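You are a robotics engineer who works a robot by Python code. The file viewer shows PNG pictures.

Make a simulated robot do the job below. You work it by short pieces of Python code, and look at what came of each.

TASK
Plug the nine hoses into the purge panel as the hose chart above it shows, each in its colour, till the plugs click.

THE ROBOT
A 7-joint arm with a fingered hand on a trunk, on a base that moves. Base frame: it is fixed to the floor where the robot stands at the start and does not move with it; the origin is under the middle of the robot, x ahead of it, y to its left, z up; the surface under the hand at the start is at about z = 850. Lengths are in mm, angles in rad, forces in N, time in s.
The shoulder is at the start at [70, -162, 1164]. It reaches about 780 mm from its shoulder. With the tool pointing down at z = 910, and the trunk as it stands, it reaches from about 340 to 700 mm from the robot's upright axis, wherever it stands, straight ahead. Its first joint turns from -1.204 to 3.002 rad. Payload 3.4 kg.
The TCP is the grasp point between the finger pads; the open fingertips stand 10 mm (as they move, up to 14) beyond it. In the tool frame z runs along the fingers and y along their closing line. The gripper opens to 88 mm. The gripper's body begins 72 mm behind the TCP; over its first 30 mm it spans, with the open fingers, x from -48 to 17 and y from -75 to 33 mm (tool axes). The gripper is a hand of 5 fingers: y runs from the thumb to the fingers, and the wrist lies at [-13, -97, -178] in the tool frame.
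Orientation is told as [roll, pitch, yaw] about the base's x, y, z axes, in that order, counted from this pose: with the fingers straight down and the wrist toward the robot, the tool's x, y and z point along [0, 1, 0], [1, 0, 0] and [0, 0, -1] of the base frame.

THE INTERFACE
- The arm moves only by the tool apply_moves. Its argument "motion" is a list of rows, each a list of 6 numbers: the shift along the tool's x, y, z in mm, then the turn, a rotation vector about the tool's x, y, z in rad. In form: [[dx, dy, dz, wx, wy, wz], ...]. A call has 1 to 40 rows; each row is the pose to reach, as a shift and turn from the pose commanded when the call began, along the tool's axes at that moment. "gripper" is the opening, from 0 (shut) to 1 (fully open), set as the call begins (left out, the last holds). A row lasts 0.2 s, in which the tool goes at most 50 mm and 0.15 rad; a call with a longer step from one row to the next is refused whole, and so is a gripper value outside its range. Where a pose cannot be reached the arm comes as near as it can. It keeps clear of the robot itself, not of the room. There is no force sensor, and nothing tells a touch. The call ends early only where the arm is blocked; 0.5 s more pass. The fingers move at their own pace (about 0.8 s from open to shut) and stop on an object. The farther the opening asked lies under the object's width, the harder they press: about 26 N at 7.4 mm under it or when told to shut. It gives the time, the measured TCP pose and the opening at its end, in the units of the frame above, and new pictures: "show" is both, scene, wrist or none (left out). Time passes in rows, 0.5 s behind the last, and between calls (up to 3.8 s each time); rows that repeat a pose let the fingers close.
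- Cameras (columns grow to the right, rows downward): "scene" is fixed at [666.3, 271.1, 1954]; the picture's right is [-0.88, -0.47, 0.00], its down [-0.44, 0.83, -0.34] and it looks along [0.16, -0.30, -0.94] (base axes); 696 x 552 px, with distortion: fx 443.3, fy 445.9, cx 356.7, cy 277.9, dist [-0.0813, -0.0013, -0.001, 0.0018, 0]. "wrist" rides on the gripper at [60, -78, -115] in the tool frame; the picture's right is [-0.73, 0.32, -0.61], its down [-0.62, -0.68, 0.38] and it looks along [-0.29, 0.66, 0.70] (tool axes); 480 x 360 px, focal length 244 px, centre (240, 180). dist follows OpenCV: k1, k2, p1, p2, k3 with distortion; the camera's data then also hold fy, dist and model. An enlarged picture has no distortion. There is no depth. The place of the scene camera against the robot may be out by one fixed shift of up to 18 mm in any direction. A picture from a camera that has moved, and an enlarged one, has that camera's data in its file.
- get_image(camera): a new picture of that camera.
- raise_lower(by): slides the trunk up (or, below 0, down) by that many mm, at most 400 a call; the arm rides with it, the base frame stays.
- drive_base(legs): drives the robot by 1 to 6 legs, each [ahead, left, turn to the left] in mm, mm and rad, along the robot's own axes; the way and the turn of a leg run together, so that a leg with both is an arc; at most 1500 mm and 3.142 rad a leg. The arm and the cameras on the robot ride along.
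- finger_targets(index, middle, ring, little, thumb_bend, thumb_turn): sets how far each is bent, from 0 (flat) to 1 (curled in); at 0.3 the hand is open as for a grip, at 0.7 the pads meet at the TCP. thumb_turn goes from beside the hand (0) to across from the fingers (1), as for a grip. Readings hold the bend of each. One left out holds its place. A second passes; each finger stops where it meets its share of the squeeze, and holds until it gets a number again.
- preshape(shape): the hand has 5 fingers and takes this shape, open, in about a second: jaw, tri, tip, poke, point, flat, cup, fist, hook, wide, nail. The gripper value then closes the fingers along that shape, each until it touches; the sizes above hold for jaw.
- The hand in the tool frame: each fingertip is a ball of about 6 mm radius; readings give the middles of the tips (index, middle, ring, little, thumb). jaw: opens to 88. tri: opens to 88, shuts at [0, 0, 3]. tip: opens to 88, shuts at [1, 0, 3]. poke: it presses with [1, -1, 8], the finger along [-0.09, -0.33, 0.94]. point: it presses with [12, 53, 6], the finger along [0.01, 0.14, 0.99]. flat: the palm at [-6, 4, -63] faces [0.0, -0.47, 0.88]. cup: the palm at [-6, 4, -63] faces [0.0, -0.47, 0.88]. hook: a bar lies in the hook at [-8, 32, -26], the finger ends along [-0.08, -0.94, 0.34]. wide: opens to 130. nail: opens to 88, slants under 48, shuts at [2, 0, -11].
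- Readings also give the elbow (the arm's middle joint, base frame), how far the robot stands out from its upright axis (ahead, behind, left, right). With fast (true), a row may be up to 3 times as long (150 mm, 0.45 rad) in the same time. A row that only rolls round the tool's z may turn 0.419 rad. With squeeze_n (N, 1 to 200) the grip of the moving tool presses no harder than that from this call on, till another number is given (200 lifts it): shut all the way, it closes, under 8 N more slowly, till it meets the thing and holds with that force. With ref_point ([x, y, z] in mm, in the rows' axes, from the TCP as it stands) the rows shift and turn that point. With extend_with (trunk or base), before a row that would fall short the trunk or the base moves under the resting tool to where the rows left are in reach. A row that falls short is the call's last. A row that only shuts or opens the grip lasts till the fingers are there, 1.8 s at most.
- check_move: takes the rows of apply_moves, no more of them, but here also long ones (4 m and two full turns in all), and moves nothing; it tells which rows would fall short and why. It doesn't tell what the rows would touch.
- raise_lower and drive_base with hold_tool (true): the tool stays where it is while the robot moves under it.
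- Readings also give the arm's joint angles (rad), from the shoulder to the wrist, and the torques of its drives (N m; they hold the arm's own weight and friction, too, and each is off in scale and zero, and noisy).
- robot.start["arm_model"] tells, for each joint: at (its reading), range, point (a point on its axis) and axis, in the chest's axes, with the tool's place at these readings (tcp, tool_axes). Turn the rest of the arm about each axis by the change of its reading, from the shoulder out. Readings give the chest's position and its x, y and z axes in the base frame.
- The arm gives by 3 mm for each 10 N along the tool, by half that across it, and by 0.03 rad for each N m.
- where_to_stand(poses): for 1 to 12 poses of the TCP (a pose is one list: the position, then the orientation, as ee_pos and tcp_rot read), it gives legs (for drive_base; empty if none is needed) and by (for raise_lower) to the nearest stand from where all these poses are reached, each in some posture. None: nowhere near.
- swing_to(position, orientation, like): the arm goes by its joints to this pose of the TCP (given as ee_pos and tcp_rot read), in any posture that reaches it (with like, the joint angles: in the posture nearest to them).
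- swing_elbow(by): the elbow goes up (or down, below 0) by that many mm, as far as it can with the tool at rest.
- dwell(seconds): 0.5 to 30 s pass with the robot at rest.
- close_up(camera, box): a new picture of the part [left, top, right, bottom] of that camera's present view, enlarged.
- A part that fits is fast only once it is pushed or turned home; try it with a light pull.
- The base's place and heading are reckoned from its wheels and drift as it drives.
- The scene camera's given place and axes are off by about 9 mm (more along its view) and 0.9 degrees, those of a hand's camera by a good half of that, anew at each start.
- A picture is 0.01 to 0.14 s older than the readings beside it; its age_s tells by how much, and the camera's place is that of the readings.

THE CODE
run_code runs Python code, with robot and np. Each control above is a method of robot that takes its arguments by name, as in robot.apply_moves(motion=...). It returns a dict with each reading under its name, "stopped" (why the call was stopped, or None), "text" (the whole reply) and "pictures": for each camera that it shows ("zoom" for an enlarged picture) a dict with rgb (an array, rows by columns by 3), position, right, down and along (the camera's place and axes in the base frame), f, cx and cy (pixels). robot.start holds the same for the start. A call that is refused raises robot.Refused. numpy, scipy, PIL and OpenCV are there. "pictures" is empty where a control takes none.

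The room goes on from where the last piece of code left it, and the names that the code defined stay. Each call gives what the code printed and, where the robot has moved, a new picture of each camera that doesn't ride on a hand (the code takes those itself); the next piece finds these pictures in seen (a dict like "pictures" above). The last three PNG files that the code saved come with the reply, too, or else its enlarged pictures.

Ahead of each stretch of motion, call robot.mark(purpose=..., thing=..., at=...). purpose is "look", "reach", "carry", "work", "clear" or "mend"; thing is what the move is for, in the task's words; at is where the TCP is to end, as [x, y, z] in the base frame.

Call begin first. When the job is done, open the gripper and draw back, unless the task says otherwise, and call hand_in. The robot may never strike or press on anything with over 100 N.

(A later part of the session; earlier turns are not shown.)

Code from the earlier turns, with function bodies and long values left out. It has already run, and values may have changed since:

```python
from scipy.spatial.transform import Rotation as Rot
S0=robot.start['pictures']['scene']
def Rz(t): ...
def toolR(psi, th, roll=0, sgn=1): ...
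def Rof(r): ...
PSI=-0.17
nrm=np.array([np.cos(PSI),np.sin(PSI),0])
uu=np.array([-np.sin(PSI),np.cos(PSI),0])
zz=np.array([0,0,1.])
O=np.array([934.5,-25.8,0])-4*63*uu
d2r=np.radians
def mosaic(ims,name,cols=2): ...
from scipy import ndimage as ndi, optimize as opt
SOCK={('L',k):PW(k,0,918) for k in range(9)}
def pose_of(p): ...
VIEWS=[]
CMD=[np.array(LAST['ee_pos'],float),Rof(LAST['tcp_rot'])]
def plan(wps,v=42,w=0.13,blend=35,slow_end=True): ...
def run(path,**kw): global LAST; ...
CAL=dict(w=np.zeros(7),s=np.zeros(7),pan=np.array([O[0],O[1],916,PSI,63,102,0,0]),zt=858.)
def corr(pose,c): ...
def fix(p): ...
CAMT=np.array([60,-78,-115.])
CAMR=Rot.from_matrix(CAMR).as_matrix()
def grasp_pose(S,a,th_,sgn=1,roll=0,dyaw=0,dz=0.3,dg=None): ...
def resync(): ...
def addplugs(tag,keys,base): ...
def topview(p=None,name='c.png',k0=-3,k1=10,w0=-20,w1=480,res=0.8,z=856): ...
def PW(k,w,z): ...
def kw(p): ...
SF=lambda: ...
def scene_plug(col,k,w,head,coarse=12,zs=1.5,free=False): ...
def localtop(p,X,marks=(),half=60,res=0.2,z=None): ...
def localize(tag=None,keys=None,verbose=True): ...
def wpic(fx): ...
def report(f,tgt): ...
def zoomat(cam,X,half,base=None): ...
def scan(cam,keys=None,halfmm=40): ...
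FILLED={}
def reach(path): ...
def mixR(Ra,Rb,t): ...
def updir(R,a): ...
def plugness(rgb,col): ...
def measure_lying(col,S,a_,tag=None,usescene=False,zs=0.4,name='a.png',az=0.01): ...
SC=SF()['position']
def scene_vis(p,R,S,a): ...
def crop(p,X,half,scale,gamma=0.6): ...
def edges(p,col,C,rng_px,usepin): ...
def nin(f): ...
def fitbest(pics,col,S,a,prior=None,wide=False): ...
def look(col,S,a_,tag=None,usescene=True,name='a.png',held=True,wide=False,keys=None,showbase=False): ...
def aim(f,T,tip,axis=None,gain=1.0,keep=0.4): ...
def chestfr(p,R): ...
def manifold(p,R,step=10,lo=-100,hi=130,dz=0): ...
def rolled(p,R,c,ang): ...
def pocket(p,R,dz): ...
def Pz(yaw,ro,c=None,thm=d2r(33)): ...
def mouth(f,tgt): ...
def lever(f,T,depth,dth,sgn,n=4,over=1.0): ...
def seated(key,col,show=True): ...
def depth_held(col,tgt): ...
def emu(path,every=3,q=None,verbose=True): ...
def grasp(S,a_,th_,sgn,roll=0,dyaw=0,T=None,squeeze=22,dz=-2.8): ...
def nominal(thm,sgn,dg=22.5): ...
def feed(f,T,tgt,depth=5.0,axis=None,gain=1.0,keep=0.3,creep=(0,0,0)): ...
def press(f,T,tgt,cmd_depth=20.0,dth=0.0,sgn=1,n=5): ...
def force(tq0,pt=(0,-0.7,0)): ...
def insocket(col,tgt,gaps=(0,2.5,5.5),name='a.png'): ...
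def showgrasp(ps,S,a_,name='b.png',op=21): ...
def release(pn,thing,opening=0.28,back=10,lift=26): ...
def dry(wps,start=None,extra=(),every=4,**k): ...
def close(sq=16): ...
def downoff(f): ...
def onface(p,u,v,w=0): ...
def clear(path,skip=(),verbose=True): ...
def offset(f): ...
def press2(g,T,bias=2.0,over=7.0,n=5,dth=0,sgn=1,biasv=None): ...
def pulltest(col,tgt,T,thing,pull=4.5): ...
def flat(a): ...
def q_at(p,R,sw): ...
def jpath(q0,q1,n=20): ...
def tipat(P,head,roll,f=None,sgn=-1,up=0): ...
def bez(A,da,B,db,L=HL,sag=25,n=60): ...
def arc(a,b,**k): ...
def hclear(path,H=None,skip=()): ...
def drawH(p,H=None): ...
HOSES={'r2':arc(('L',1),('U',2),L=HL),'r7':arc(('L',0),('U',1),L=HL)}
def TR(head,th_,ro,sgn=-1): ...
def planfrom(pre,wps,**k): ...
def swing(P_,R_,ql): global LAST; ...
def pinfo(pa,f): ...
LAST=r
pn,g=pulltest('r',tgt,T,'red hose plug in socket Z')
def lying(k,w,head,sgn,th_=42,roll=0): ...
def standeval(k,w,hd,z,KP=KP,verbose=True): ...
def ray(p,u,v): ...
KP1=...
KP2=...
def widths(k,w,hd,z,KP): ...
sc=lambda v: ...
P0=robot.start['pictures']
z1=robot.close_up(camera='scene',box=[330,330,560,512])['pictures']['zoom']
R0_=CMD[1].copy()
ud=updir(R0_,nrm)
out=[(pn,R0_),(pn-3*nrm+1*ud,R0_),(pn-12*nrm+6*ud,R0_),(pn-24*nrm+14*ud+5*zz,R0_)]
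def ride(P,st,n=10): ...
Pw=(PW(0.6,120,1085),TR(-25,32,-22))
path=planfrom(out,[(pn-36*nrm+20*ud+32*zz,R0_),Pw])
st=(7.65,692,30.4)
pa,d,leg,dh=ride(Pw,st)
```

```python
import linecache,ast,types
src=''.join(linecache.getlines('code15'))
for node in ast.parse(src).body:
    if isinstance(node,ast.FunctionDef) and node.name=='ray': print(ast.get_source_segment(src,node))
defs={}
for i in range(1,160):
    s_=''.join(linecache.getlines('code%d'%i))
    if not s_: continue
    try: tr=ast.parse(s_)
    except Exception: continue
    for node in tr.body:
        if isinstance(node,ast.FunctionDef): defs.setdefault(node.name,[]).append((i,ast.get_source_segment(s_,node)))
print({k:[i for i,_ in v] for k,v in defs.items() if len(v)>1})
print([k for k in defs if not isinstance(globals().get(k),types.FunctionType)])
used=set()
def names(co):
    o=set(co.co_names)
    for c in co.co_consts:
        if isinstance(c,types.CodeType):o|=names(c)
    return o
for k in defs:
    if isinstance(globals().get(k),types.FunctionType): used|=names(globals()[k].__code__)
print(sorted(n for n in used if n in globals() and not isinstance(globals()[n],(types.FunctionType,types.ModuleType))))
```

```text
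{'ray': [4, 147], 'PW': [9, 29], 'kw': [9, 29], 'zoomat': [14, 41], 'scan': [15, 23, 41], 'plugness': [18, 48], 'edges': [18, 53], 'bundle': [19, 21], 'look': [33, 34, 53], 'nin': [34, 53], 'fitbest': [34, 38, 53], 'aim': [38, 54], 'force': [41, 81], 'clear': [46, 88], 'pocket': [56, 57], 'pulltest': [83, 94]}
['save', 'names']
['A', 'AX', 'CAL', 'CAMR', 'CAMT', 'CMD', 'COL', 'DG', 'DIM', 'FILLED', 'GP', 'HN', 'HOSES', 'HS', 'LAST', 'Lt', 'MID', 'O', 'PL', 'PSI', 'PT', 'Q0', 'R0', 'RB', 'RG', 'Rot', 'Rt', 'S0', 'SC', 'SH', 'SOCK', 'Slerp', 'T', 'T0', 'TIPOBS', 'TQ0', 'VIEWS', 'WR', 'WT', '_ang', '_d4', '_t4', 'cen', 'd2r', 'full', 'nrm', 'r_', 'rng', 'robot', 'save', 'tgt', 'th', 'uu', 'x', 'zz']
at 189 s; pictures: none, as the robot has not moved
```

```python
exec(defs['ray'][0][1]);print(defs['ray'][0][1]);print(defs['save'][0][1][:200])
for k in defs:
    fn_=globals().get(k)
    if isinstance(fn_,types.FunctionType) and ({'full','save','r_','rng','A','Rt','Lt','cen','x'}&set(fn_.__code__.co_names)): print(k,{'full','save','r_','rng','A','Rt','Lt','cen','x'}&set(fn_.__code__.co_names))
fx,T=localize('pre');pre=dict(T=T,ee=np.array(LAST['ee_pos']),R=Rof(LAST['tcp_rot']),base=list(LAST['robot x, y, heading']),CMD=[c.copy() for c in CMD],chest=(np.array(LAST['chest position']),np.array(LAST['chest axes']).T))
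pa,d,leg,dh=ride(CMD,st)
robot.mark(purpose='reach',thing='left plug of the nearest yellow hose',at=KP1['y5'][0].round().tolist())
r=robot.drive_base(legs=[[float(d[0]),float(d[1]),0.0]]);LAST=r;print(r['text'])
print(r['pictures']['scene']['position'],S0['position'])
mosaic([robot.get_image(camera='wrist')['pictures']['wrist']],'a.png',1)
```

```text
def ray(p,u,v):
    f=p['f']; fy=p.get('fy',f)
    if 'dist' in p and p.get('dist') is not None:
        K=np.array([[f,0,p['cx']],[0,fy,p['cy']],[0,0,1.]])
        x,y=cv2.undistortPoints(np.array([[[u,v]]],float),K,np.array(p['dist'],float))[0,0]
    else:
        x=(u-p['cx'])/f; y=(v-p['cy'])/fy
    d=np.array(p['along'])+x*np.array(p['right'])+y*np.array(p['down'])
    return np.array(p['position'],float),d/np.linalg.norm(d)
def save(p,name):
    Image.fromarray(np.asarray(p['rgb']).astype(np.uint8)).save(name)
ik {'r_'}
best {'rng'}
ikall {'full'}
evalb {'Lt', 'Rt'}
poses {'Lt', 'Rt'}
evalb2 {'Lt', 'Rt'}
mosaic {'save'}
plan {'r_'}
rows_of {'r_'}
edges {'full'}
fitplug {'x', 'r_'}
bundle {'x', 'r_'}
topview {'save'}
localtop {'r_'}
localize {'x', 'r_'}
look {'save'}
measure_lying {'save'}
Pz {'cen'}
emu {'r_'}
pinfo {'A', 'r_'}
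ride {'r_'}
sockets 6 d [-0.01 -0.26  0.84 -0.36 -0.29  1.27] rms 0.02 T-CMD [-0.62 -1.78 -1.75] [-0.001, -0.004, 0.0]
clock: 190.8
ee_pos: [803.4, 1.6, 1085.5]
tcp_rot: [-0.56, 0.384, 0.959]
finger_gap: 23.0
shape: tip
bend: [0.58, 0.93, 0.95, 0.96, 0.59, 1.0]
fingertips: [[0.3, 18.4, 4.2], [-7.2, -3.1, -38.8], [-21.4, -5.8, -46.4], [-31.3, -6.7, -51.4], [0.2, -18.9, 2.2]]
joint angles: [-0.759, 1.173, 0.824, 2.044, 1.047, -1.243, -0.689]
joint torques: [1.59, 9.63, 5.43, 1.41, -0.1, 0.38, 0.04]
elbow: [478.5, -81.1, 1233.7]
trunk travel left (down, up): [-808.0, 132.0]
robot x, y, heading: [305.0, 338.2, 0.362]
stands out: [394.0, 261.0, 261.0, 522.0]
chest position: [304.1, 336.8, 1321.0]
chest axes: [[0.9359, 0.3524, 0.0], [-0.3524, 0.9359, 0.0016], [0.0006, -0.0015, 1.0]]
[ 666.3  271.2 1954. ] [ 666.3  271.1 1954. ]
at 191 s; pictures: scene, a.png
```

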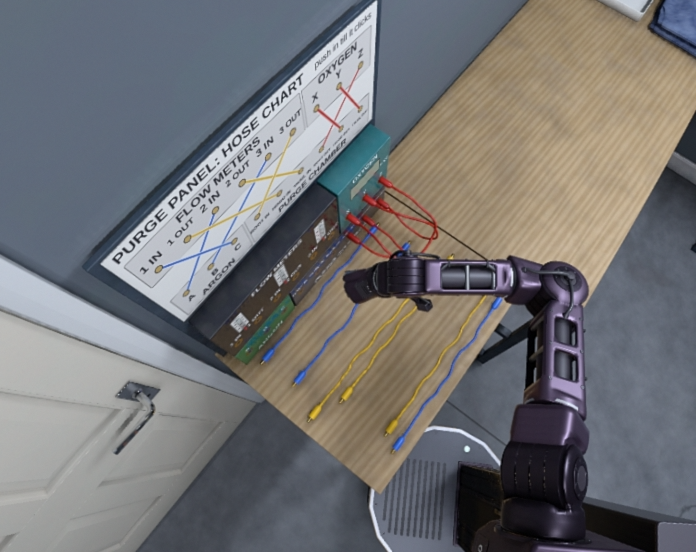

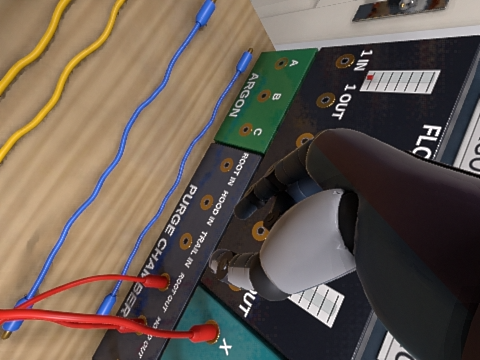

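```python
def drift(verbose=True):
    sc_=scan('wrist');ob={k:o['xy'] for k,o in sc_.items() if o['e']<0.13 and o['q']>0.08 and 3.7<o['r']<4.6}
    raw=pose_of(robot.get_image(camera='wrist')['pictures']['wrist']);c=CAL['w'];b=np.r_[LAST['robot x, y, heading'][:2],0]
    rp=np.array(LAST['ee_pos'])
    def res(x):
        d=x[3:];pose=corr(raw,d);po,R=corr(pose,c);Rt_=pose[1]@CAMR.T
        Xs=(np.array([SOCK[k] for k in ob])-b)@Rz(x[2]).T+b+[x[0],x[1],0];X=(Xs-po)@R
        return np.r_[x[:3]/[8,8,0.015],d/np.r_[[0.7]*3,[0.002]*3],(pose[0]-Rt_@CAMT-rp)/1.0,((X[:,:2]/X[:,2:]*(1+c[6])-np.array(list(ob.values())))*X[:,2:]/0.1).ravel()]
    r=opt.least_squares(res,np.zeros(9),loss='soft_l1',f_scale=2,x_scale=np.r_[1,1,.003,1,1,1,.003,.003,.003])
    if verbose:print(len(ob),'sockets of',len(sc_),'drift',r.x[:3]*[1,1,1e3],'d',r.x[3:]*[1,1,1,1e3,1e3,1e3],'rms %.2f'%(0.1*np.sqrt(np.mean(r.fun[12:]**2))),'sd',np.sqrt(np.diag(np.linalg.inv(r.jac.T@r.jac)))[:3]*[1,1,1e3])
    return r.x[:3],b
def rebase(x,b):
    global PSI,nrm,uu,O,SC
    Rr=Rz(x[2]);t=np.r_[x[:2],0];mv=lambda X:(X-b)@Rr.T+b+t
    for k in SOCK:SOCK[k]=mv(SOCK[k])
    for k in HOSES:HOSES[k]=mv(HOSES[k])
    O=mv(O);PSI+=x[2];nrm=Rr@nrm;uu=Rr@uu;SC=mv(SC);CAL['pan'][:2]=O[:2];CAL['pan'][3]=PSI
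    raw=pose_of(S0);o,R=corr(raw,CAL['s']);o,R=mv(o),Rr@R
    CAL['s']=np.r_[raw[1].T@(o-raw[0]),Rot.from_matrix(raw[1].T@R).as_rotvec(),CAL['s'][6]]
    VIEWS[:]=[v for v in VIEWS if v['cam']!='wrist']
x_,b_=drift()
print(robot.get_image(camera='scene')['pictures']['scene']['right'],S0['right'])
```

```text
9 sockets of 12 drift [-0.14  2.03  1.87] d [ 0.58 -0.23 -0.38  0.33  1.29  0.23] rms 0.01 sd [0.9  1.15 2.06]
[-0.88 -0.47  0.  ] [-0.88 -0.47  0.  ]
at 191 s; pictures: 1295_zoom.png, 1296_zoom.png, 1297_zoom.png
```

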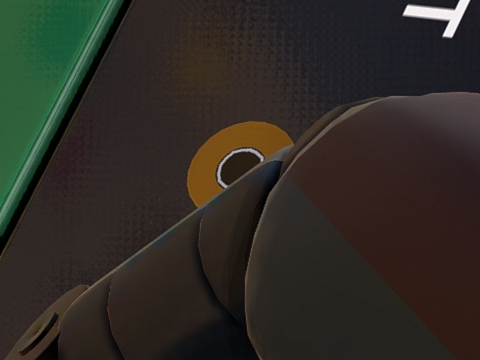

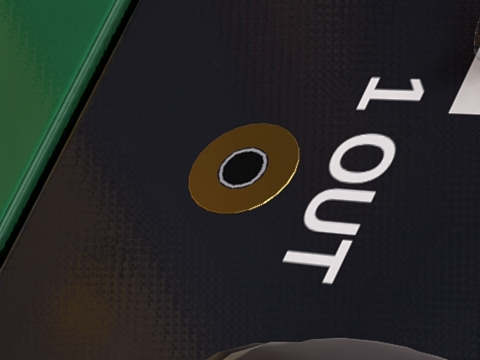

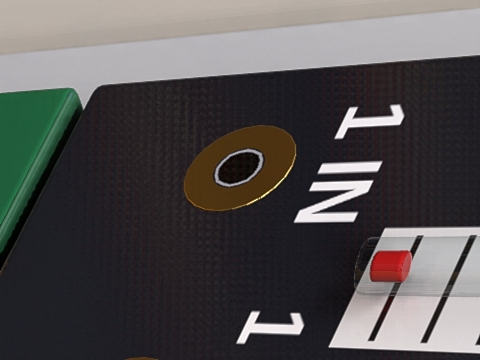

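```python
rebase(x_,b_)
c0,C0=pre['chest'];c1,C1=np.array(LAST['chest position']),np.array(LAST['chest axes']).T
dyaw=Rot.from_matrix(Rof(LAST['tcp_rot'])@pre['R'].T).as_rotvec()[2];dy2=Rot.from_matrix(C1@C0.T).as_rotvec()[2];print(dyaw,dy2)
Rr=Rz((dyaw+dy2)/2)
pa_=c1+Rr@(pre['CMD'][0]-c0);pb_=np.array(LAST['ee_pos'])+Rr@(pre['CMD'][0]-pre['ee']);print(pa_,pb_)
CMD[0]=(pa_+pb_)/2;CMD[0][2]=pre['CMD'][0][2];CMD[1]=Rr@pre['CMD'][1]
fx,T=localize('post')
print(kw(c1))
def findplug(col,k,w,head):
    f,p=scene_plug(col,k,w,head,zs=0.3);d=SC-f['S'];S=f['S']+d/d[2]*(857.5-f['S'][2]);return S,flat(f['a']),p
S,a_,ps=findplug('y',8.54,205,90)
showgrasp(ps,S,a_)
gp,gR=grasp_pose(S,a_,d2r(42),1,0,dz=0.1,dg=22.5);print(gp)
path,ok=dry([(PW(6.5,190,990),mixR(CMD[1],gR,0.7)),(gp+[0,0,45],gR),(gp+[0,0,12],gR)],extra=[(gp,gR)],every=3)
mosaic([seated(k,'r') for k in FILLED],'a.png',3)
```

```text
-0.0010000000000002 -0.0012988815496741382
[ 803.08    2.28 1084.3 ] [ 803.56    1.55 1086.  ]
sockets 9 d [ 0.54 -0.22 -0.39  0.32  1.39  0.2 ] rms 0.01 T-CMD [ 0.09 -1.26 -1.09] [-0.002, -0.004, 0.003]
[  7.8  691.81]
y S [790.16 297.09 856.7 ] kw [  8.49 206.1 ] head 90.1 [0.17 0.99 0.  ] ['81/92']
[786.66 272.52 860.13]
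17 rows {'panel': (114.0, 2, 'palmL'), 'table': (19.7, 16, 'little'), 'plugs': (155.5, 0, 'tTip', ('U', 2))}
every row is in reach
  row 3 [-0.65  1.17  0.68  2.04  1.09 -1.19 -0.39] err 0.0 swivel -14
  row 6 [-0.53  1.1   0.51  2.04  1.08 -1.11 -0.06] err 0.0 swivel -16
  row 9 [-0.43  0.94  0.39  2.06  1.01 -1.05  0.22] err 0.0 swivel -23
  row 12 [-0.34  0.69  0.29  2.04  0.86 -0.97  0.45] err 0.0 swivel -35
  row 15 [-0.28  0.37  0.2   1.9   0.7  -0.79  0.56] err 0.0 swivel -54
  row 17 [-0.26  0.32  0.15  1.76  0.72 -0.66  0.51] err 0.0 swivel -56
('L', 2) r shoulder gap -0.41 yaw -0.7 ['59/81']
('L', 1) r shoulder gap -0.36 yaw -1.9 ['58/79']
('L', 0) r shoulder gap -0.99 yaw -1.5 ['48/79']
('U', 2) r shoulder gap -1.17 yaw -0.1 ['62/89']
('U', 1) r shoulder gap -0.92 yaw 0.2 ['57/85']
('U', 0) r shoulder gap -1.10 yaw 0.6 ['60/85']
at 191 s; pictures: scene, b.png, a.png
```

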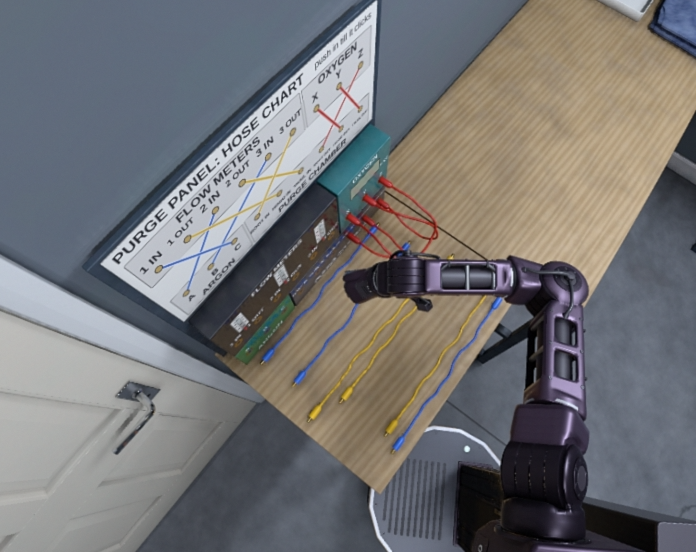

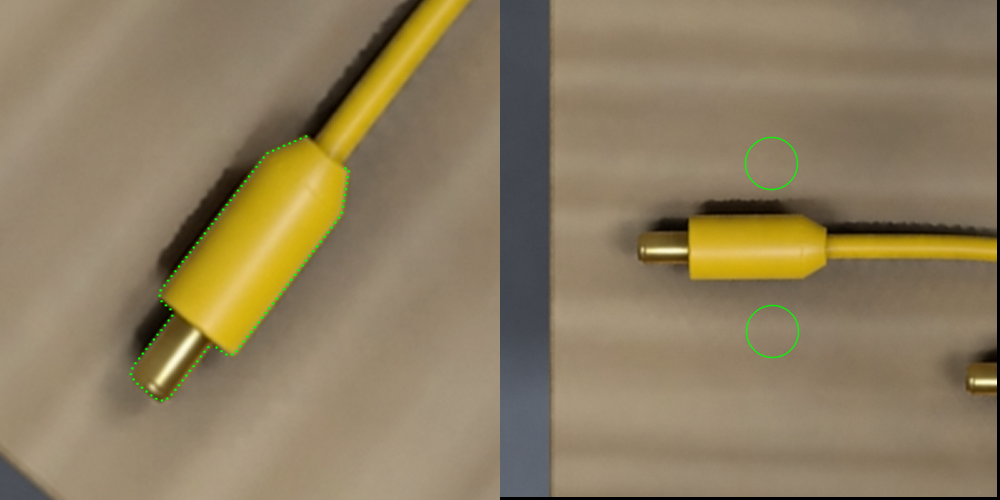

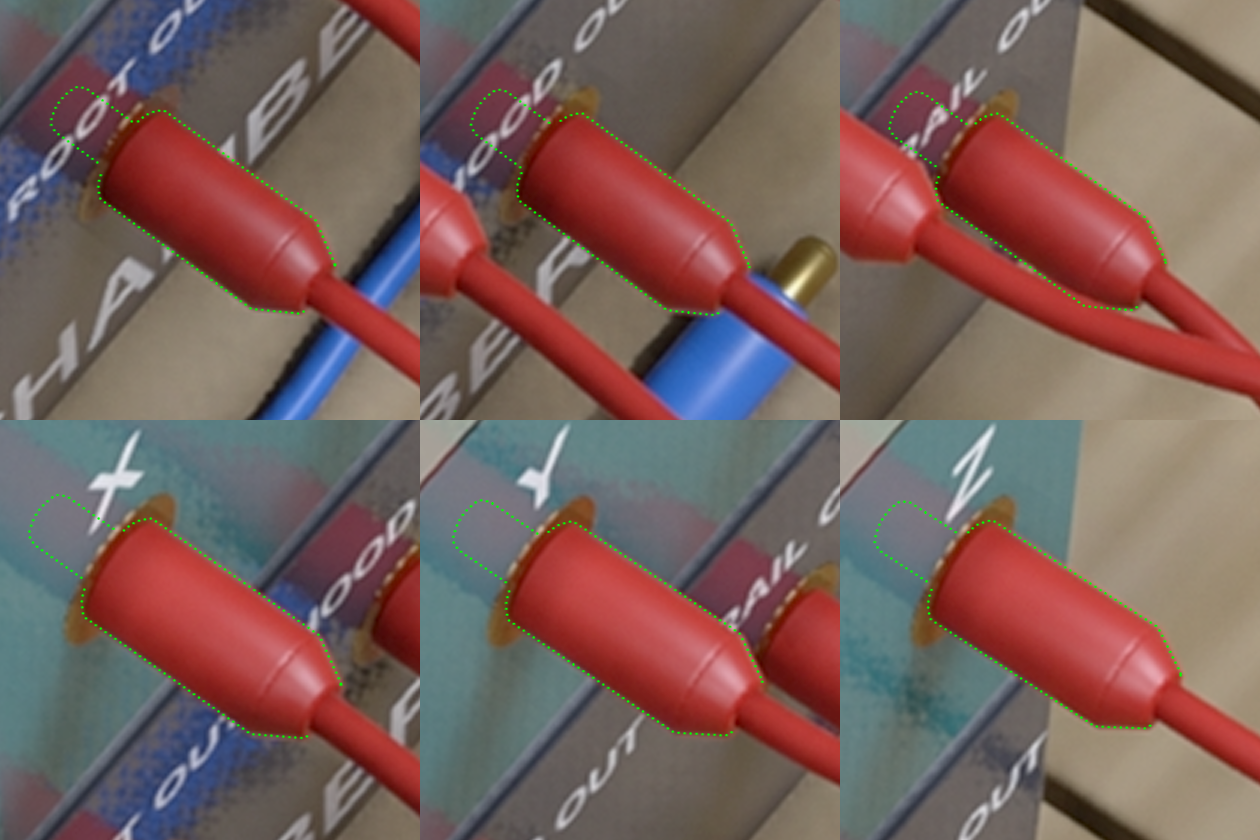

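```python
def graspz(S,a_,th_,sgn,roll=0,dg=22.5,lag=0.4):
    """grasp pose whose pinch point (0.9,0,3) lies on the plug's axis"""
    R=toolR(np.arctan2(a_[1],a_[0]),d2r(th_),d2r(roll),sgn);return S-dg*a_+[0,0,0.15-lag]-R@np.array([0.9,-0.5,3.0]),R
def approach(wps,gp,gR,h=14,**k):
    return planfrom(plan(wps+[(gp+[0,0,h],gR)],**k)[:-1],[(gp+[0,0,h*0.55],gR)],v=50)[:]+[(gp+[0,0,2.0],gR),(gp,gR)]
def openlook(col,S,a_,usescene=False):
    f,T,fx=look(col,S,a_,usescene=usescene,showbase=True,held=False);print('open offset %.2f'%offset(f),'side %.1f'%(f['St']-f['dg']*f['at'])[1]);return f,T
gp,gR=graspz(S,a_,42,1);print(gp)
path=approach([(PW(6.5,190,990),mixR(CMD[1],gR,0.7)),(gp+[0,0,50],gR)],gp,gR)
print([round(p[2]) for p,R in path]);clear(path)
if reach(path):
    robot.mark(purpose='reach',thing='left plug of the nearest yellow hose',at=gp.round().tolist())
    run(path)
    f,T=openlook('y',S,a_)
```

```text
[786.3  272.18 858.88]
[1080, 1071, 1062, 1053, 1044, 1035, 1025, 1016, 1007, 998, 986, 969, 951, 933, 912, 889, 867, 861, 859]
19 rows {'panel': (114.0, 2, 'palmL'), 'table': (6.4, 18, 'little'), 'plugs': (155.6, 0, 'tTip', ('U', 2))}
every row is in reach
t 195.5 pos [787.9, 268.4, 860.1] err [ 1.6  -3.78  1.22] [0.001, -0.006, 0.004] gap 23.0 q [-0.26, 0.35, 0.11, 1.7, 0.74, -0.58, 0.51] chest z 1322.9 stopped None
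sockets 3 d [-1.87  0.07 -0.71 -0.44 -1.06 -1.54] rms 0.04 T-CMD [ 0.47 -3.33 -0.24] [-0.001, -0.007, 0.004]
S [790.01 296.97 857.09] ['249/249'] R 7.90 | tool a [ 0.75 -0.01  0.66] theta 41.4 dg 25.9 tips beyond axis -0.7 gap 23.0 sd [0.16 0.09 0.25 0.52 0.9 ]
open offset -0.17 side -1.3
at 195 s; pictures: scene, a.png
```

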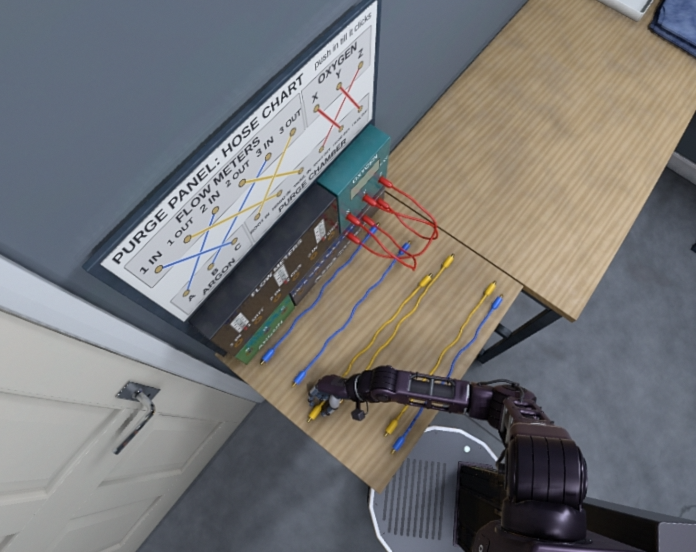

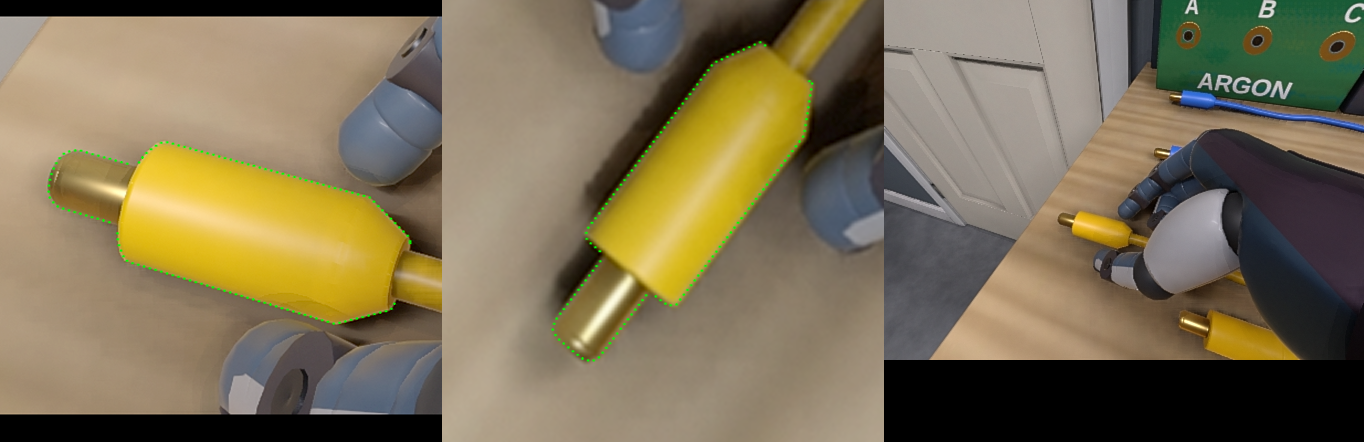

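```python
run([(CMD[0]+3.0*a_+[0,0,-0.2],CMD[1])])
f,T=openlook('y',f['S'],f['a'])
if -0.5<offset(f)<0.8:
    close(16)
    f,T,fx=look('y',f['S'],f['a'],usescene=False,showbase=True);print('offset',offset(f))
tgt=SOCK[('L',3)]
fm=nominal(d2r(40),1,23)
for ro in(10,20,30,40):
    P_=tipat(tgt+14*nrm,0,ro,fm,1);print(ro);clear([P_]);hclear([P_]);manifold(*P_,step=20,lo=-95,hi=50)
```

```text
t 196.0 pos [788.4, 272.8, 860.6] err [ 1.59 -2.34  1.92] [-0.002, -0.006, 0.001] gap 23.4 q [-0.25, 0.34, 0.11, 1.7, 0.73, -0.58, 0.51] chest z 1322.8 stopped None
sockets 3 d [ 0.24 -0.03  0.48 -1.76  0.66  0.46] rms 0.02 T-CMD [ 1.   -3.66  0.1 ] [-0.001, -0.007, 0.003]
S [789.72 297.21 857.35] ['249/250'] R 7.90 | tool a [ 0.75 -0.    0.66] theta 41.7 dg 23.4 tips beyond axis 0.6 gap 23.4 sd [0.16 0.09 0.25 0.53 0.93]
open offset 0.07 side -2.3
t 196.9 pos [788.6, 273.2, 860.6] err [ 1.79 -1.94  1.92] [-0.002, -0.006, 0.001] gap 7.0 q [-0.25, 0.34, 0.11, 1.7, 0.73, -0.58, 0.51] chest z 1322.8 stopped None
[1.7, 9.1, 3.8] [0.8, -13.8, 3.0]
sockets 3 d [ 0.65 -0.25  0.45 -1.22  0.62  0.68] rms 0.03 T-CMD [ 1.13 -2.64 -0.69] [-0.001, -0.006, 0.002]
S [790.02 297.87 857.27] ['197/254'] R 7.90 | tool a [ 0.76 -0.04  0.65] theta 40.3 dg 22.2 tips beyond axis 0.3 gap 7.0 sd [0.21 0.13 0.33 0.67 1.06]
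offset 0.3038312484127171
10
1 rows {'panel': (13.2, 0, 'tTip'), 'table': (59.5, 0, 'little'), 'plugs': (21.8, 0, 'iPIP', ('L', 2))}
hoses {'r2': (43.6, 0, 'iMCP'), 'r7': (91.5, 0, 'iMCP'), 'r4': (26.8, 0, 'iPIP')}
  -88 [ 0.3   0.34  0.77  1.21 -0.37 -0.97  1.68] 0.44 elbow z 1058
  -68 [ 0.18  0.49  0.52  1.21 -0.22 -1.03  1.92] 0.38 elbow z 1067
  -48 [ 0.1   0.66  0.27  1.21 -0.07 -1.06  2.16] 0.35 elbow z 1088
  -28 [ 0.07  0.84 -0.01  1.21  0.09 -1.06  2.4 ] 0.35 elbow z 1119
   -8 [ 0.12  1.02 -0.35  1.21  0.24 -1.03  2.65] 0.36 elbow z 1157
   12 [ 0.34  1.17 -0.84  1.21  0.39 -0.96  2.89] 0.11 elbow z 1197
   32 [ 0.82  1.23 -1.58  1.21  0.52 -0.87  3.13] -0.13 elbow z 1235
20
1 rows {'panel': (13.2, 0, 'tTip'), 'table': (55.1, 0, 'iDIP'), 'plugs': (14.8, 0, 'iPIP', ('L', 2))}
hoses {'r2': (37.9, 0, 'p4'), 'r7': (87.5, 0, 'iMCP'), 'r4': (19.8, 0, 'iPIP')}
  -89 [ 0.32  0.38  0.84  1.19 -0.17 -1.03  1.59] 0.39 elbow z 1064
  -69 [ 0.18  0.52  0.59  1.19 -0.01 -1.05  1.84] 0.37 elbow z 1071
  -49 [ 0.09  0.68  0.35  1.19  0.14 -1.03  2.08] 0.38 elbow z 1092
  -29 [ 0.03  0.85  0.09  1.19  0.29 -0.99  2.32] 0.43 elbow z 1123
   -9 [ 0.06  1.03 -0.23  1.19  0.43 -0.91  2.56] 0.44 elbow z 1161
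   11 [ 0.24  1.19 -0.7   1.19  0.55 -0.81  2.81] 0.19 elbow z 1201
   31 [ 0.72  1.28 -1.46  1.19  0.64 -0.7   3.06] -0.06 elbow z 1239
30
1 rows {'panel': (13.2, 0, 'tTip'), 'table': (50.2, 0, 'iDIP'), 'plugs': (8.8, 0, 'iPIP', ('L', 2))}
hoses {'r2': (30.7, 0, 'p4'), 'r7': (86.6, 0, 'iMCP'), 'r4': (13.9, 0, 'iPIP')}
  -91 [ 0.33  0.42  0.9   1.14  0.01 -1.08  1.52] 0.33 elbow z 1071
  -71 [ 0.2   0.54  0.66  1.14  0.18 -1.06  1.75] 0.35 elbow z 1078
  -51 [ 0.09  0.69  0.42  1.14  0.35 -1.01  1.98] 0.40 elbow z 1096
  -31 [ 0.01  0.86  0.17  1.14  0.51 -0.93  2.2 ] 0.49 elbow z 1126
  -11 [ 0.01  1.03 -0.13  1.14  0.65 -0.81  2.42] 0.58 elbow z 1162
    9 [ 0.14  1.2  -0.55  1.14  0.77 -0.68  2.65] 0.35 elbow z 1201
   29 [ 0.57  1.3  -1.27  1.14  0.85 -0.53  2.9 ] 0.11 elbow z 1238
   49 [ 1.2   1.28 -2.18  1.14  0.86 -0.38 -3.09] -0.08 elbow z 1268
40
1 rows {'panel': (13.2, 0, 'tTip'), 'table': (45.3, 0, 'iDIP'), 'plugs': (4.9, 0, 'iPIP', ('L', 2))}
hoses {'r2': (16.6, 0, 'wring'), 'r7': (78.4, 0, 'wring'), 'r4': (10.0, 0, 'iPIP')}
  -93 [ 0.36  0.47  0.97  1.06  0.17 -1.14  1.46] 0.28 elbow z 1081
  -73 [ 0.22  0.58  0.73  1.06  0.37 -1.09  1.66] 0.33 elbow z 1086
  -53 [ 0.1   0.71  0.49  1.06  0.56 -1.    1.86] 0.41 elbow z 1102
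  -33 [ 0.02  0.86  0.24  1.06  0.75 -0.89  2.04] 0.53 elbow z 1128
  -13 [-0.01  1.02 -0.05  1.06  0.92 -0.74  2.22] 0.67 elbow z 1161
    7 [ 0.08  1.18 -0.43  1.06  1.09 -0.58  2.38] 0.62 elbow z 1197
   27 [ 0.42  1.3  -1.07  1.06  1.24 -0.41  2.54] 0.46 elbow z 1231
   47 [ 1.03  1.31 -1.97  1.06  1.39 -0.23  2.69] 0.31 elbow z 1260
at 197 s; pictures: scene, a.png
```

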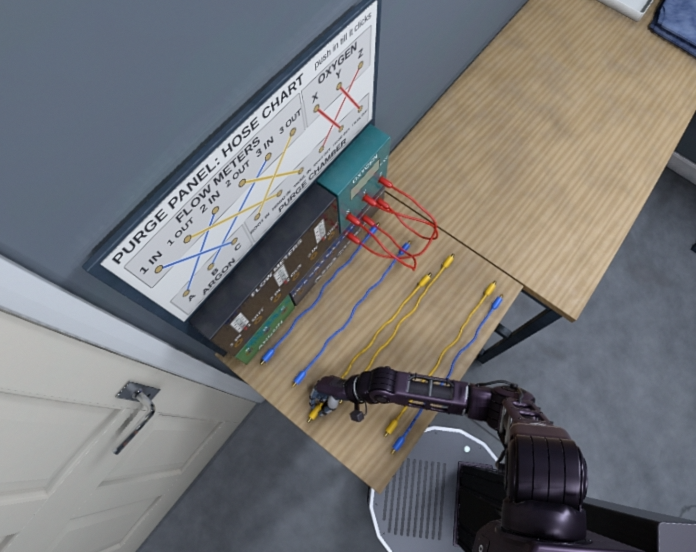

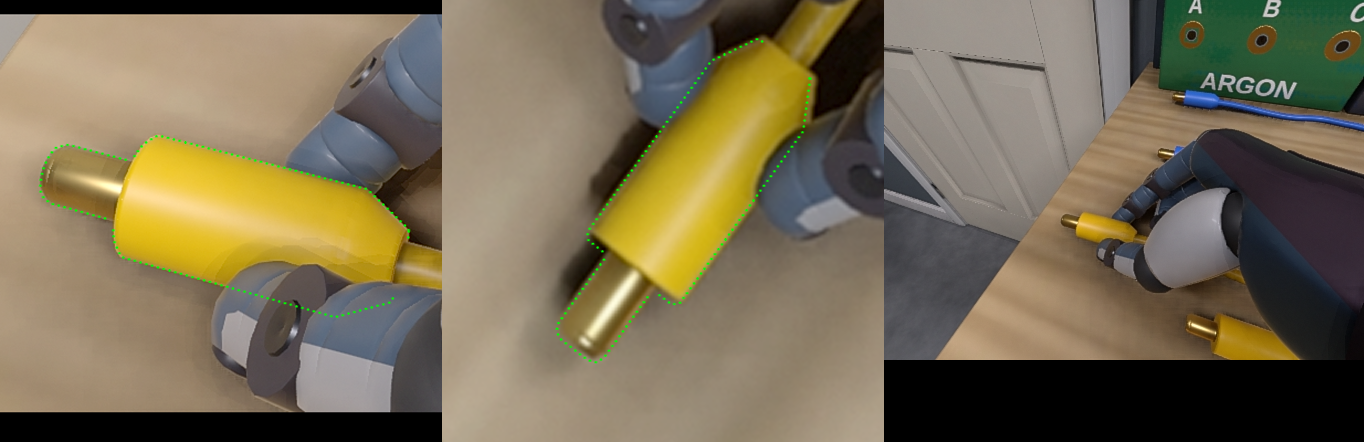

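```python
fm=dict(St=f['St'],at=f['at'],theta=f['theta']);ro=20
wps=[(CMD[0]+[0,0,28],CMD[1]),tipat(PW(7.3,140,912),78,3,fm,1),tipat(PW(5.2,78,918),52,12,fm,1),tipat(PW(3.4,42,913),12,ro,fm,1),tipat(tgt-13*nrm,0,ro,fm,1)]
path,ok=dry(wps,extra=[tipat(tgt+12*nrm,0,ro,fm,1),tipat(tgt+22*nrm,0,ro,fm,1)],every=3);hclear(path)
```

```text
16 rows {'panel': (40.1, 15, 'tTip'), 'table': (24.5, 0, 'little'), 'plugs': (23.9, 15, 'iDIP', ('L', 2))}
every row is in reach
  row 3 [-0.25  0.38  0.29  1.8   0.66 -0.77  0.68] err 0.0 swivel -53
  row 6 [-0.21  0.41  0.5   1.72  0.61 -0.9   0.88] err 0.0 swivel -55
  row 9 [-0.13  0.41  0.65  1.61  0.46 -1.    1.1 ] err 0.0 swivel -61
  row 12 [-0.02  0.35  0.75  1.55  0.21 -1.08  1.37] err 0.0 swivel -71
  row 15 [ 0.17  0.35  0.8   1.38 -0.09 -1.11  1.63] err 0.0 swivel -82
  row 16 [ 0.2   0.35  0.8   1.34 -0.14 -1.1   1.68] err 0.0 swivel -84
hoses {'r2': (38.5, 15, 'p4'), 'r7': (87.6, 15, 'iMCP'), 'r4': (20.6, 15, 'iPIP')}
at 197 s; pictures: scene
```

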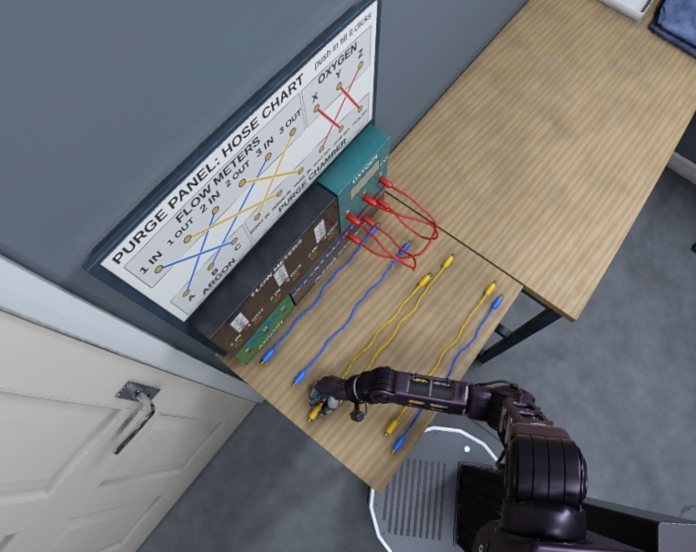

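```python
def overview(name='c.png',box=(190,150,580,500)):
    return topview(k0=-4,k1=10,w1=480,res=0.9,name=name,p=fix(robot.close_up(camera='scene',box=list(box))['pictures']['zoom']))
robot.mark(purpose='carry',thing='yellow hose plug to TRAIL IN',at=wps[-1][0].round().tolist())
run(path)
TQ0=np.array(LAST['joint torques'])
f,T,fx=look('y',fm,None,'L3a',wide=True,showbase=True);report(f,tgt);print('offset',offset(f))
_=overview()
```

```text
t 201.0 pos [884.2, -76.5, 909.3] err [ 0.59 -2.45 -0.4 ] [0.002, -0.005, 0.007] gap 7.0 q [0.21, 0.35, 0.82, 1.34, -0.14, -1.1, 1.66] chest z 1321.3 stopped None
sockets 2 d [ 0.97 -0.52 -0.13  0.88  1.16 -0.49] rms 0.01 T-CMD [ 0.98 -3.11 -2.18] [0.001, -0.002, 0.007]
S [910.7  -81.33 908.23] ['199/256', '48/84'] R 7.98 | tool a [ 0.85 -0.06  0.52] theta 31.1 dg 22.3 tips beyond axis -1.2 gap 7.0 sd [0.16 0.12 0.47 0.27 1.13]
tip from socket: left -4.54 up 1.41 depth -10.63 | axis left -1.3 up 9.1 deg
offset -1.5353537712749512
at 201 s; pictures: scene, a.png, c.png
```

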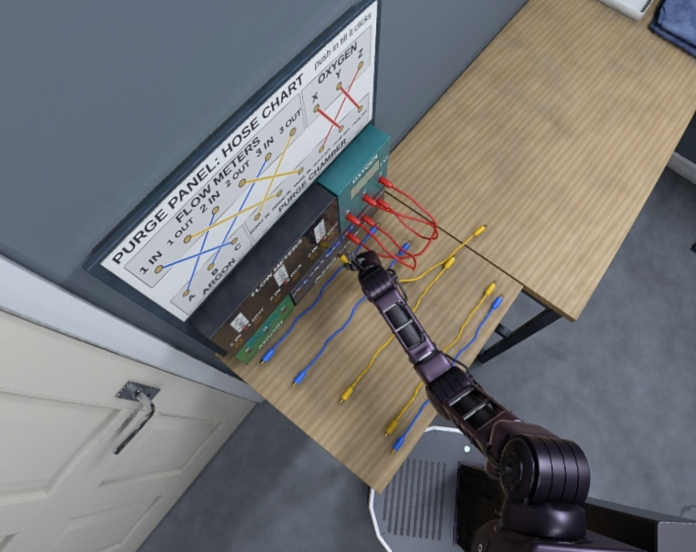

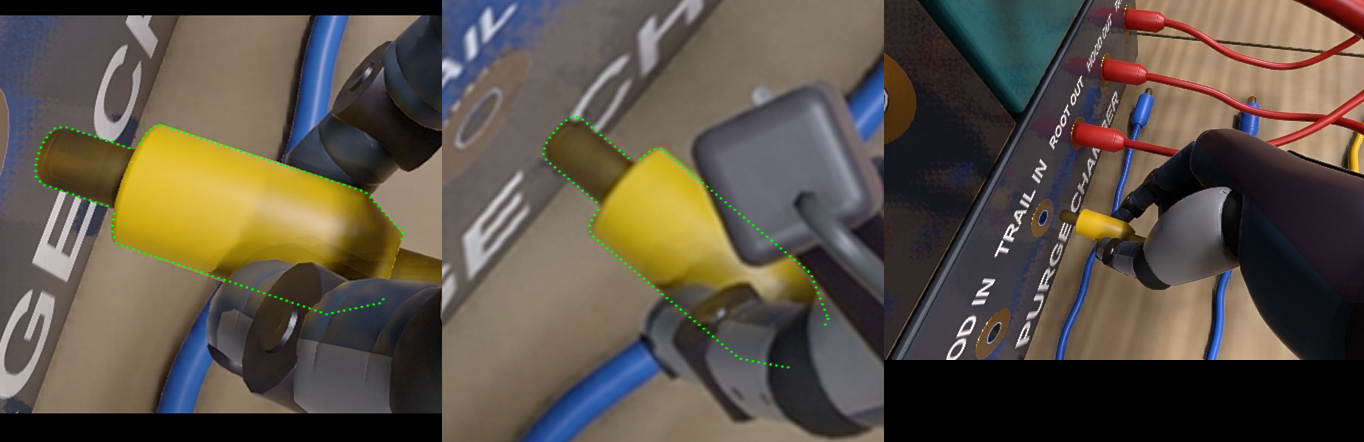

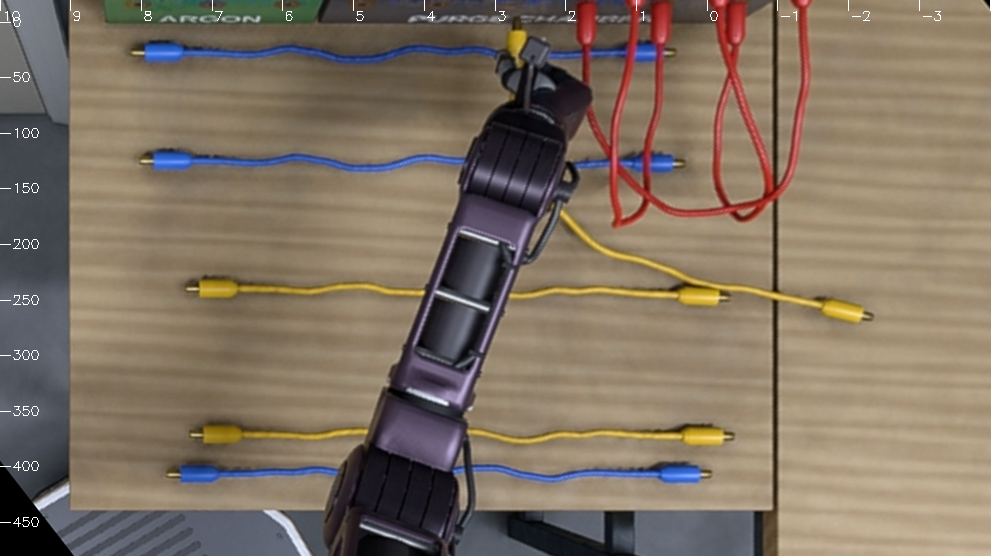

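```python
path=feed(f,T,tgt,6,keep=0.85)
clear(path);clear([(path[-1][0]+10*nrm,path[-1][1])])
if reach(path):
    robot.mark(purpose='work',thing='yellow hose plug into TRAIL IN',at=path[-1][0].round().tolist())
    run(path)
    g,T=insocket('y',tgt,gaps=(3,6,9,12));print('theta',np.degrees(np.arctan2(g['at'][2],abs(g['at'][0]))),offset(g))
```

```text
5 rows {'panel': (22.1, 4, 'cam'), 'table': (60.1, 0, 'iDIP'), 'plugs': (22.1, 4, 'iPIP', ('L', 2))}
1 rows {'panel': (12.1, 0, 'cam'), 'table': (60.4, 0, 'iDIP'), 'plugs': (21.6, 0, 'iPIP', ('L', 2))}
every row is in reach
t 202.5 pos [901.6, -77.1, 914.2] err [ 0.76 -3.31  0.05] [-0.001, -0.003, 0.002] gap 7.9 q [0.34, 0.44, 0.75, 1.19, -0.19, -1.24, 1.62] chest z 1322.2 stopped None
gap 8.48 lean left 0.4 up -1.6 ['139/274', '20/82'] dg 21.9 lag [-0.91  3.36  1.53] F [1.45 0.74 2.54] [1.2 8.7 4.4] [  0.6 -12.1   2. ]
theta 32.91971520752167 -1.1384319543179962
at 203 s; pictures: scene, a.png
```

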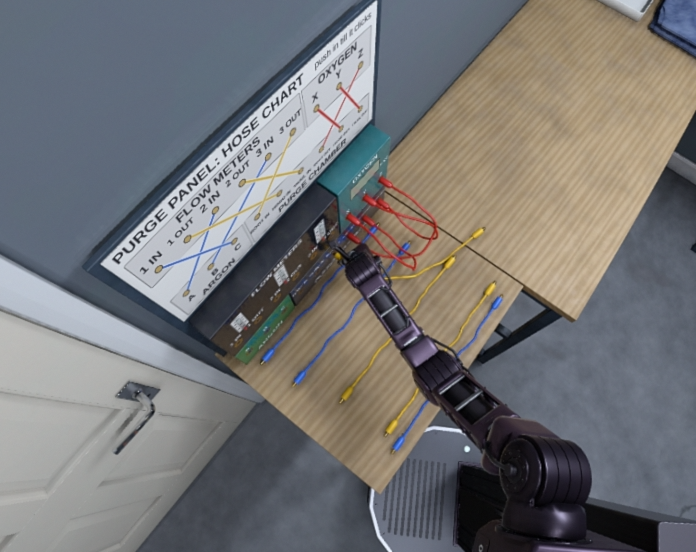

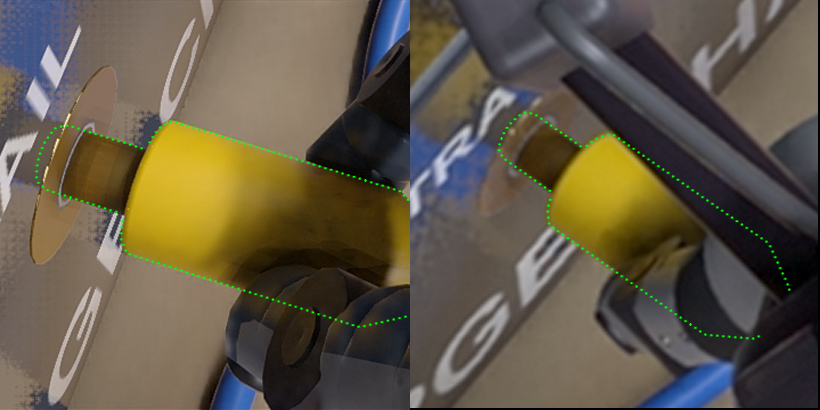

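```python
CMD[0]=CMD[0]+[0.8,-2.6,-0.3];CMD[1]=Rot.from_rotvec([0,-0.004,0.003]).as_matrix()@CMD[1]
def thg(g): return np.degrees(np.arctan2(g['at'][2],abs(g['at'][0])))
path=press2(g,T,bias=0.8,over=9.0,n=6,dth=d2r(2),sgn=1)
clear(path)
if reach(path):
    robot.mark(purpose='work',thing='press yellow hose plug home in TRAIL IN',at=path[-1][0].round().tolist())
    run(path)
    g,T=insocket('y',tgt,gaps=(0,2.5,5.5));print('theta',thg(g),offset(g));clear([T])
```

```text
6 rows {'panel': (4.1, 5, 'tTip'), 'table': (59.0, 2, 'iDIP'), 'plugs': (19.3, 0, 'iPIP', ('L', 2))}
every row is in reach
t 204.1 pos [912.7, -78.0, 912.4] err [-6.41  0.36 -0.74] [0.0, 0.008, -0.007] gap 6.9 q [0.38, 0.45, 0.74, 1.11, -0.21, -1.18, 1.65] chest z 1322.0 stopped None
gap -0.65 lean left 0.5 up 3.8 ['127/275', '16/82'] dg 20.9 lag [6.15 1.02 1.98] F [15.1   0.85  0.03] [-0.5 10.3  4.4] [ -1.2 -11.    1.3]
theta 29.5290052992956 -1.714468212336601
1 rows {'panel': (10.2, 0, 'tTip'), 'table': (57.2, 0, 'iDIP'), 'plugs': (17.8, 0, 'iPIP', ('L', 2))}
at 204 s; pictures: scene, a.png
```

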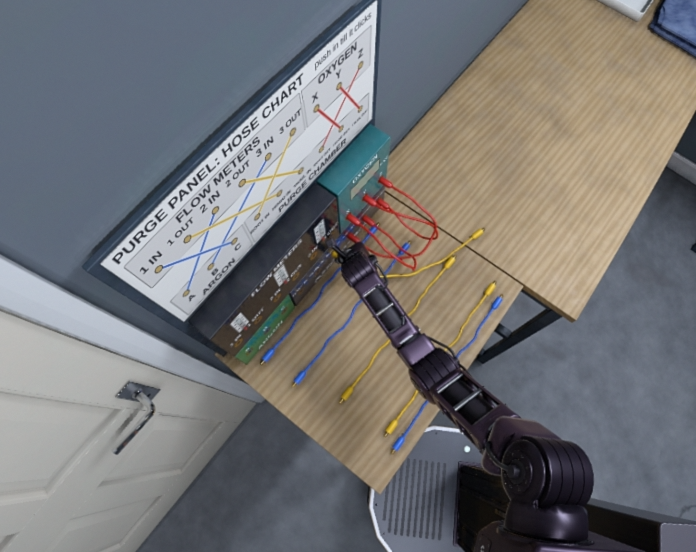

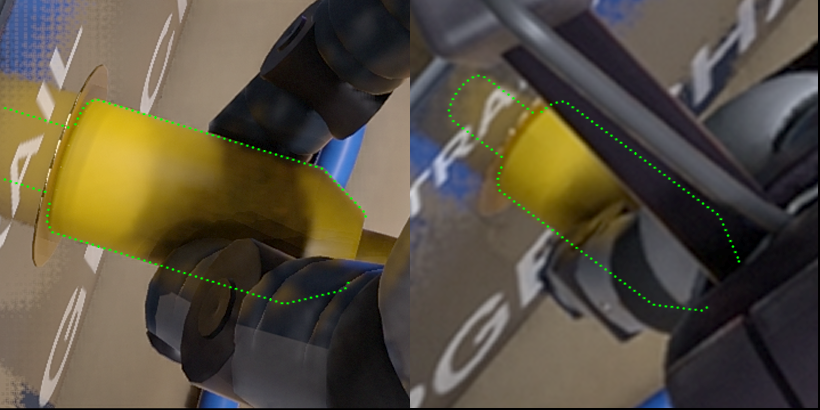

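```python
pn,g=pulltest('y',tgt,T,'yellow hose plug in TRAIL IN')
if g['gap']<0.3:
    FILLED[('L',3)]='y'
    S,a_,ps=findplug('y',7.26,237,90);showgrasp(ps,S,a_)
    gp,gR=graspz(S,a_,43,1,dg=22,lag=0.6)
    R0_=CMD[1].copy();ud=updir(R0_,nrm)
    out=[(pn,R0_),(pn+2*ud-1*nrm,R0_),(pn+13*ud-4*nrm,R0_),(pn+26*ud-12*nrm+6*uu,R0_)]
    sv=[c.copy() for c in CMD];CMD[0],CMD[1]=out[-1]
    path=out+approach([(PW(4.6,130,955),mixR(R0_,gR,0.35)),(gp+[0,0,45],gR)],gp,gR);CMD[0],CMD[1]=sv
    clear(path,skip=[('L',3)]);hclear(path);reach(path);emu(path,4)
```

```text
t 204.9 pos [909.2, -76.2, 910.7] err [ 2.73  1.01 -0.45] [-0.002, -0.001, -0.002] gap 6.4 q [0.35, 0.43, 0.75, 1.16, -0.2, -1.18, 1.64] chest z 1322.1 stopped None
gap -0.36 lean left -1.2 up 5.8 ['143/276', '17/83'] dg 21.9 lag [-2.9  -0.9   1.62] F [-8.43  2.84  1.7 ] [1.1 9.7 4. ] [  2.2 -11.5   2.3]
y S [743.84 221.85 856.7 ] kw [  7.2  238.91] head 89.6 [ 0.18  0.98 -0.  ] ['85/90']
21 rows {'panel': (12.3, 0, 'tTip'), 'table': (5.2, 20, 'little'), 'plugs': (17.5, 0, 'iPIP', ('L', 2))}
hoses {'r2': (19.1, 3, 'iMCP'), 'r7': (73.9, 3, 'iMCP'), 'r4': (22.7, 0, 'iPIP')}
every row is in reach
  row 4 [ 0.33  0.42  0.78  1.29 -0.19 -1.29  1.6 ] err 0.0 swivel -87
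  row 8 [-0.    0.23  0.77  1.83  0.11 -1.3   1.3 ] err 0.0 swivel -79
  row 12 [-0.27  0.17  0.69  1.98  0.47 -1.06  0.94] err 0.0 swivel -66
  row 16 [-0.46  0.28  0.49  1.95  0.86 -0.79  0.51] err 0.0 swivel -48
  row 20 [-0.46  0.34  0.33  1.75  1.1  -0.61  0.16] err 0.0 swivel -41
  row 21 [-0.46  0.34  0.33  1.74  1.11 -0.6   0.15] err 0.0 swivel -41
at 205 s; pictures: scene, a.png, b.png
```

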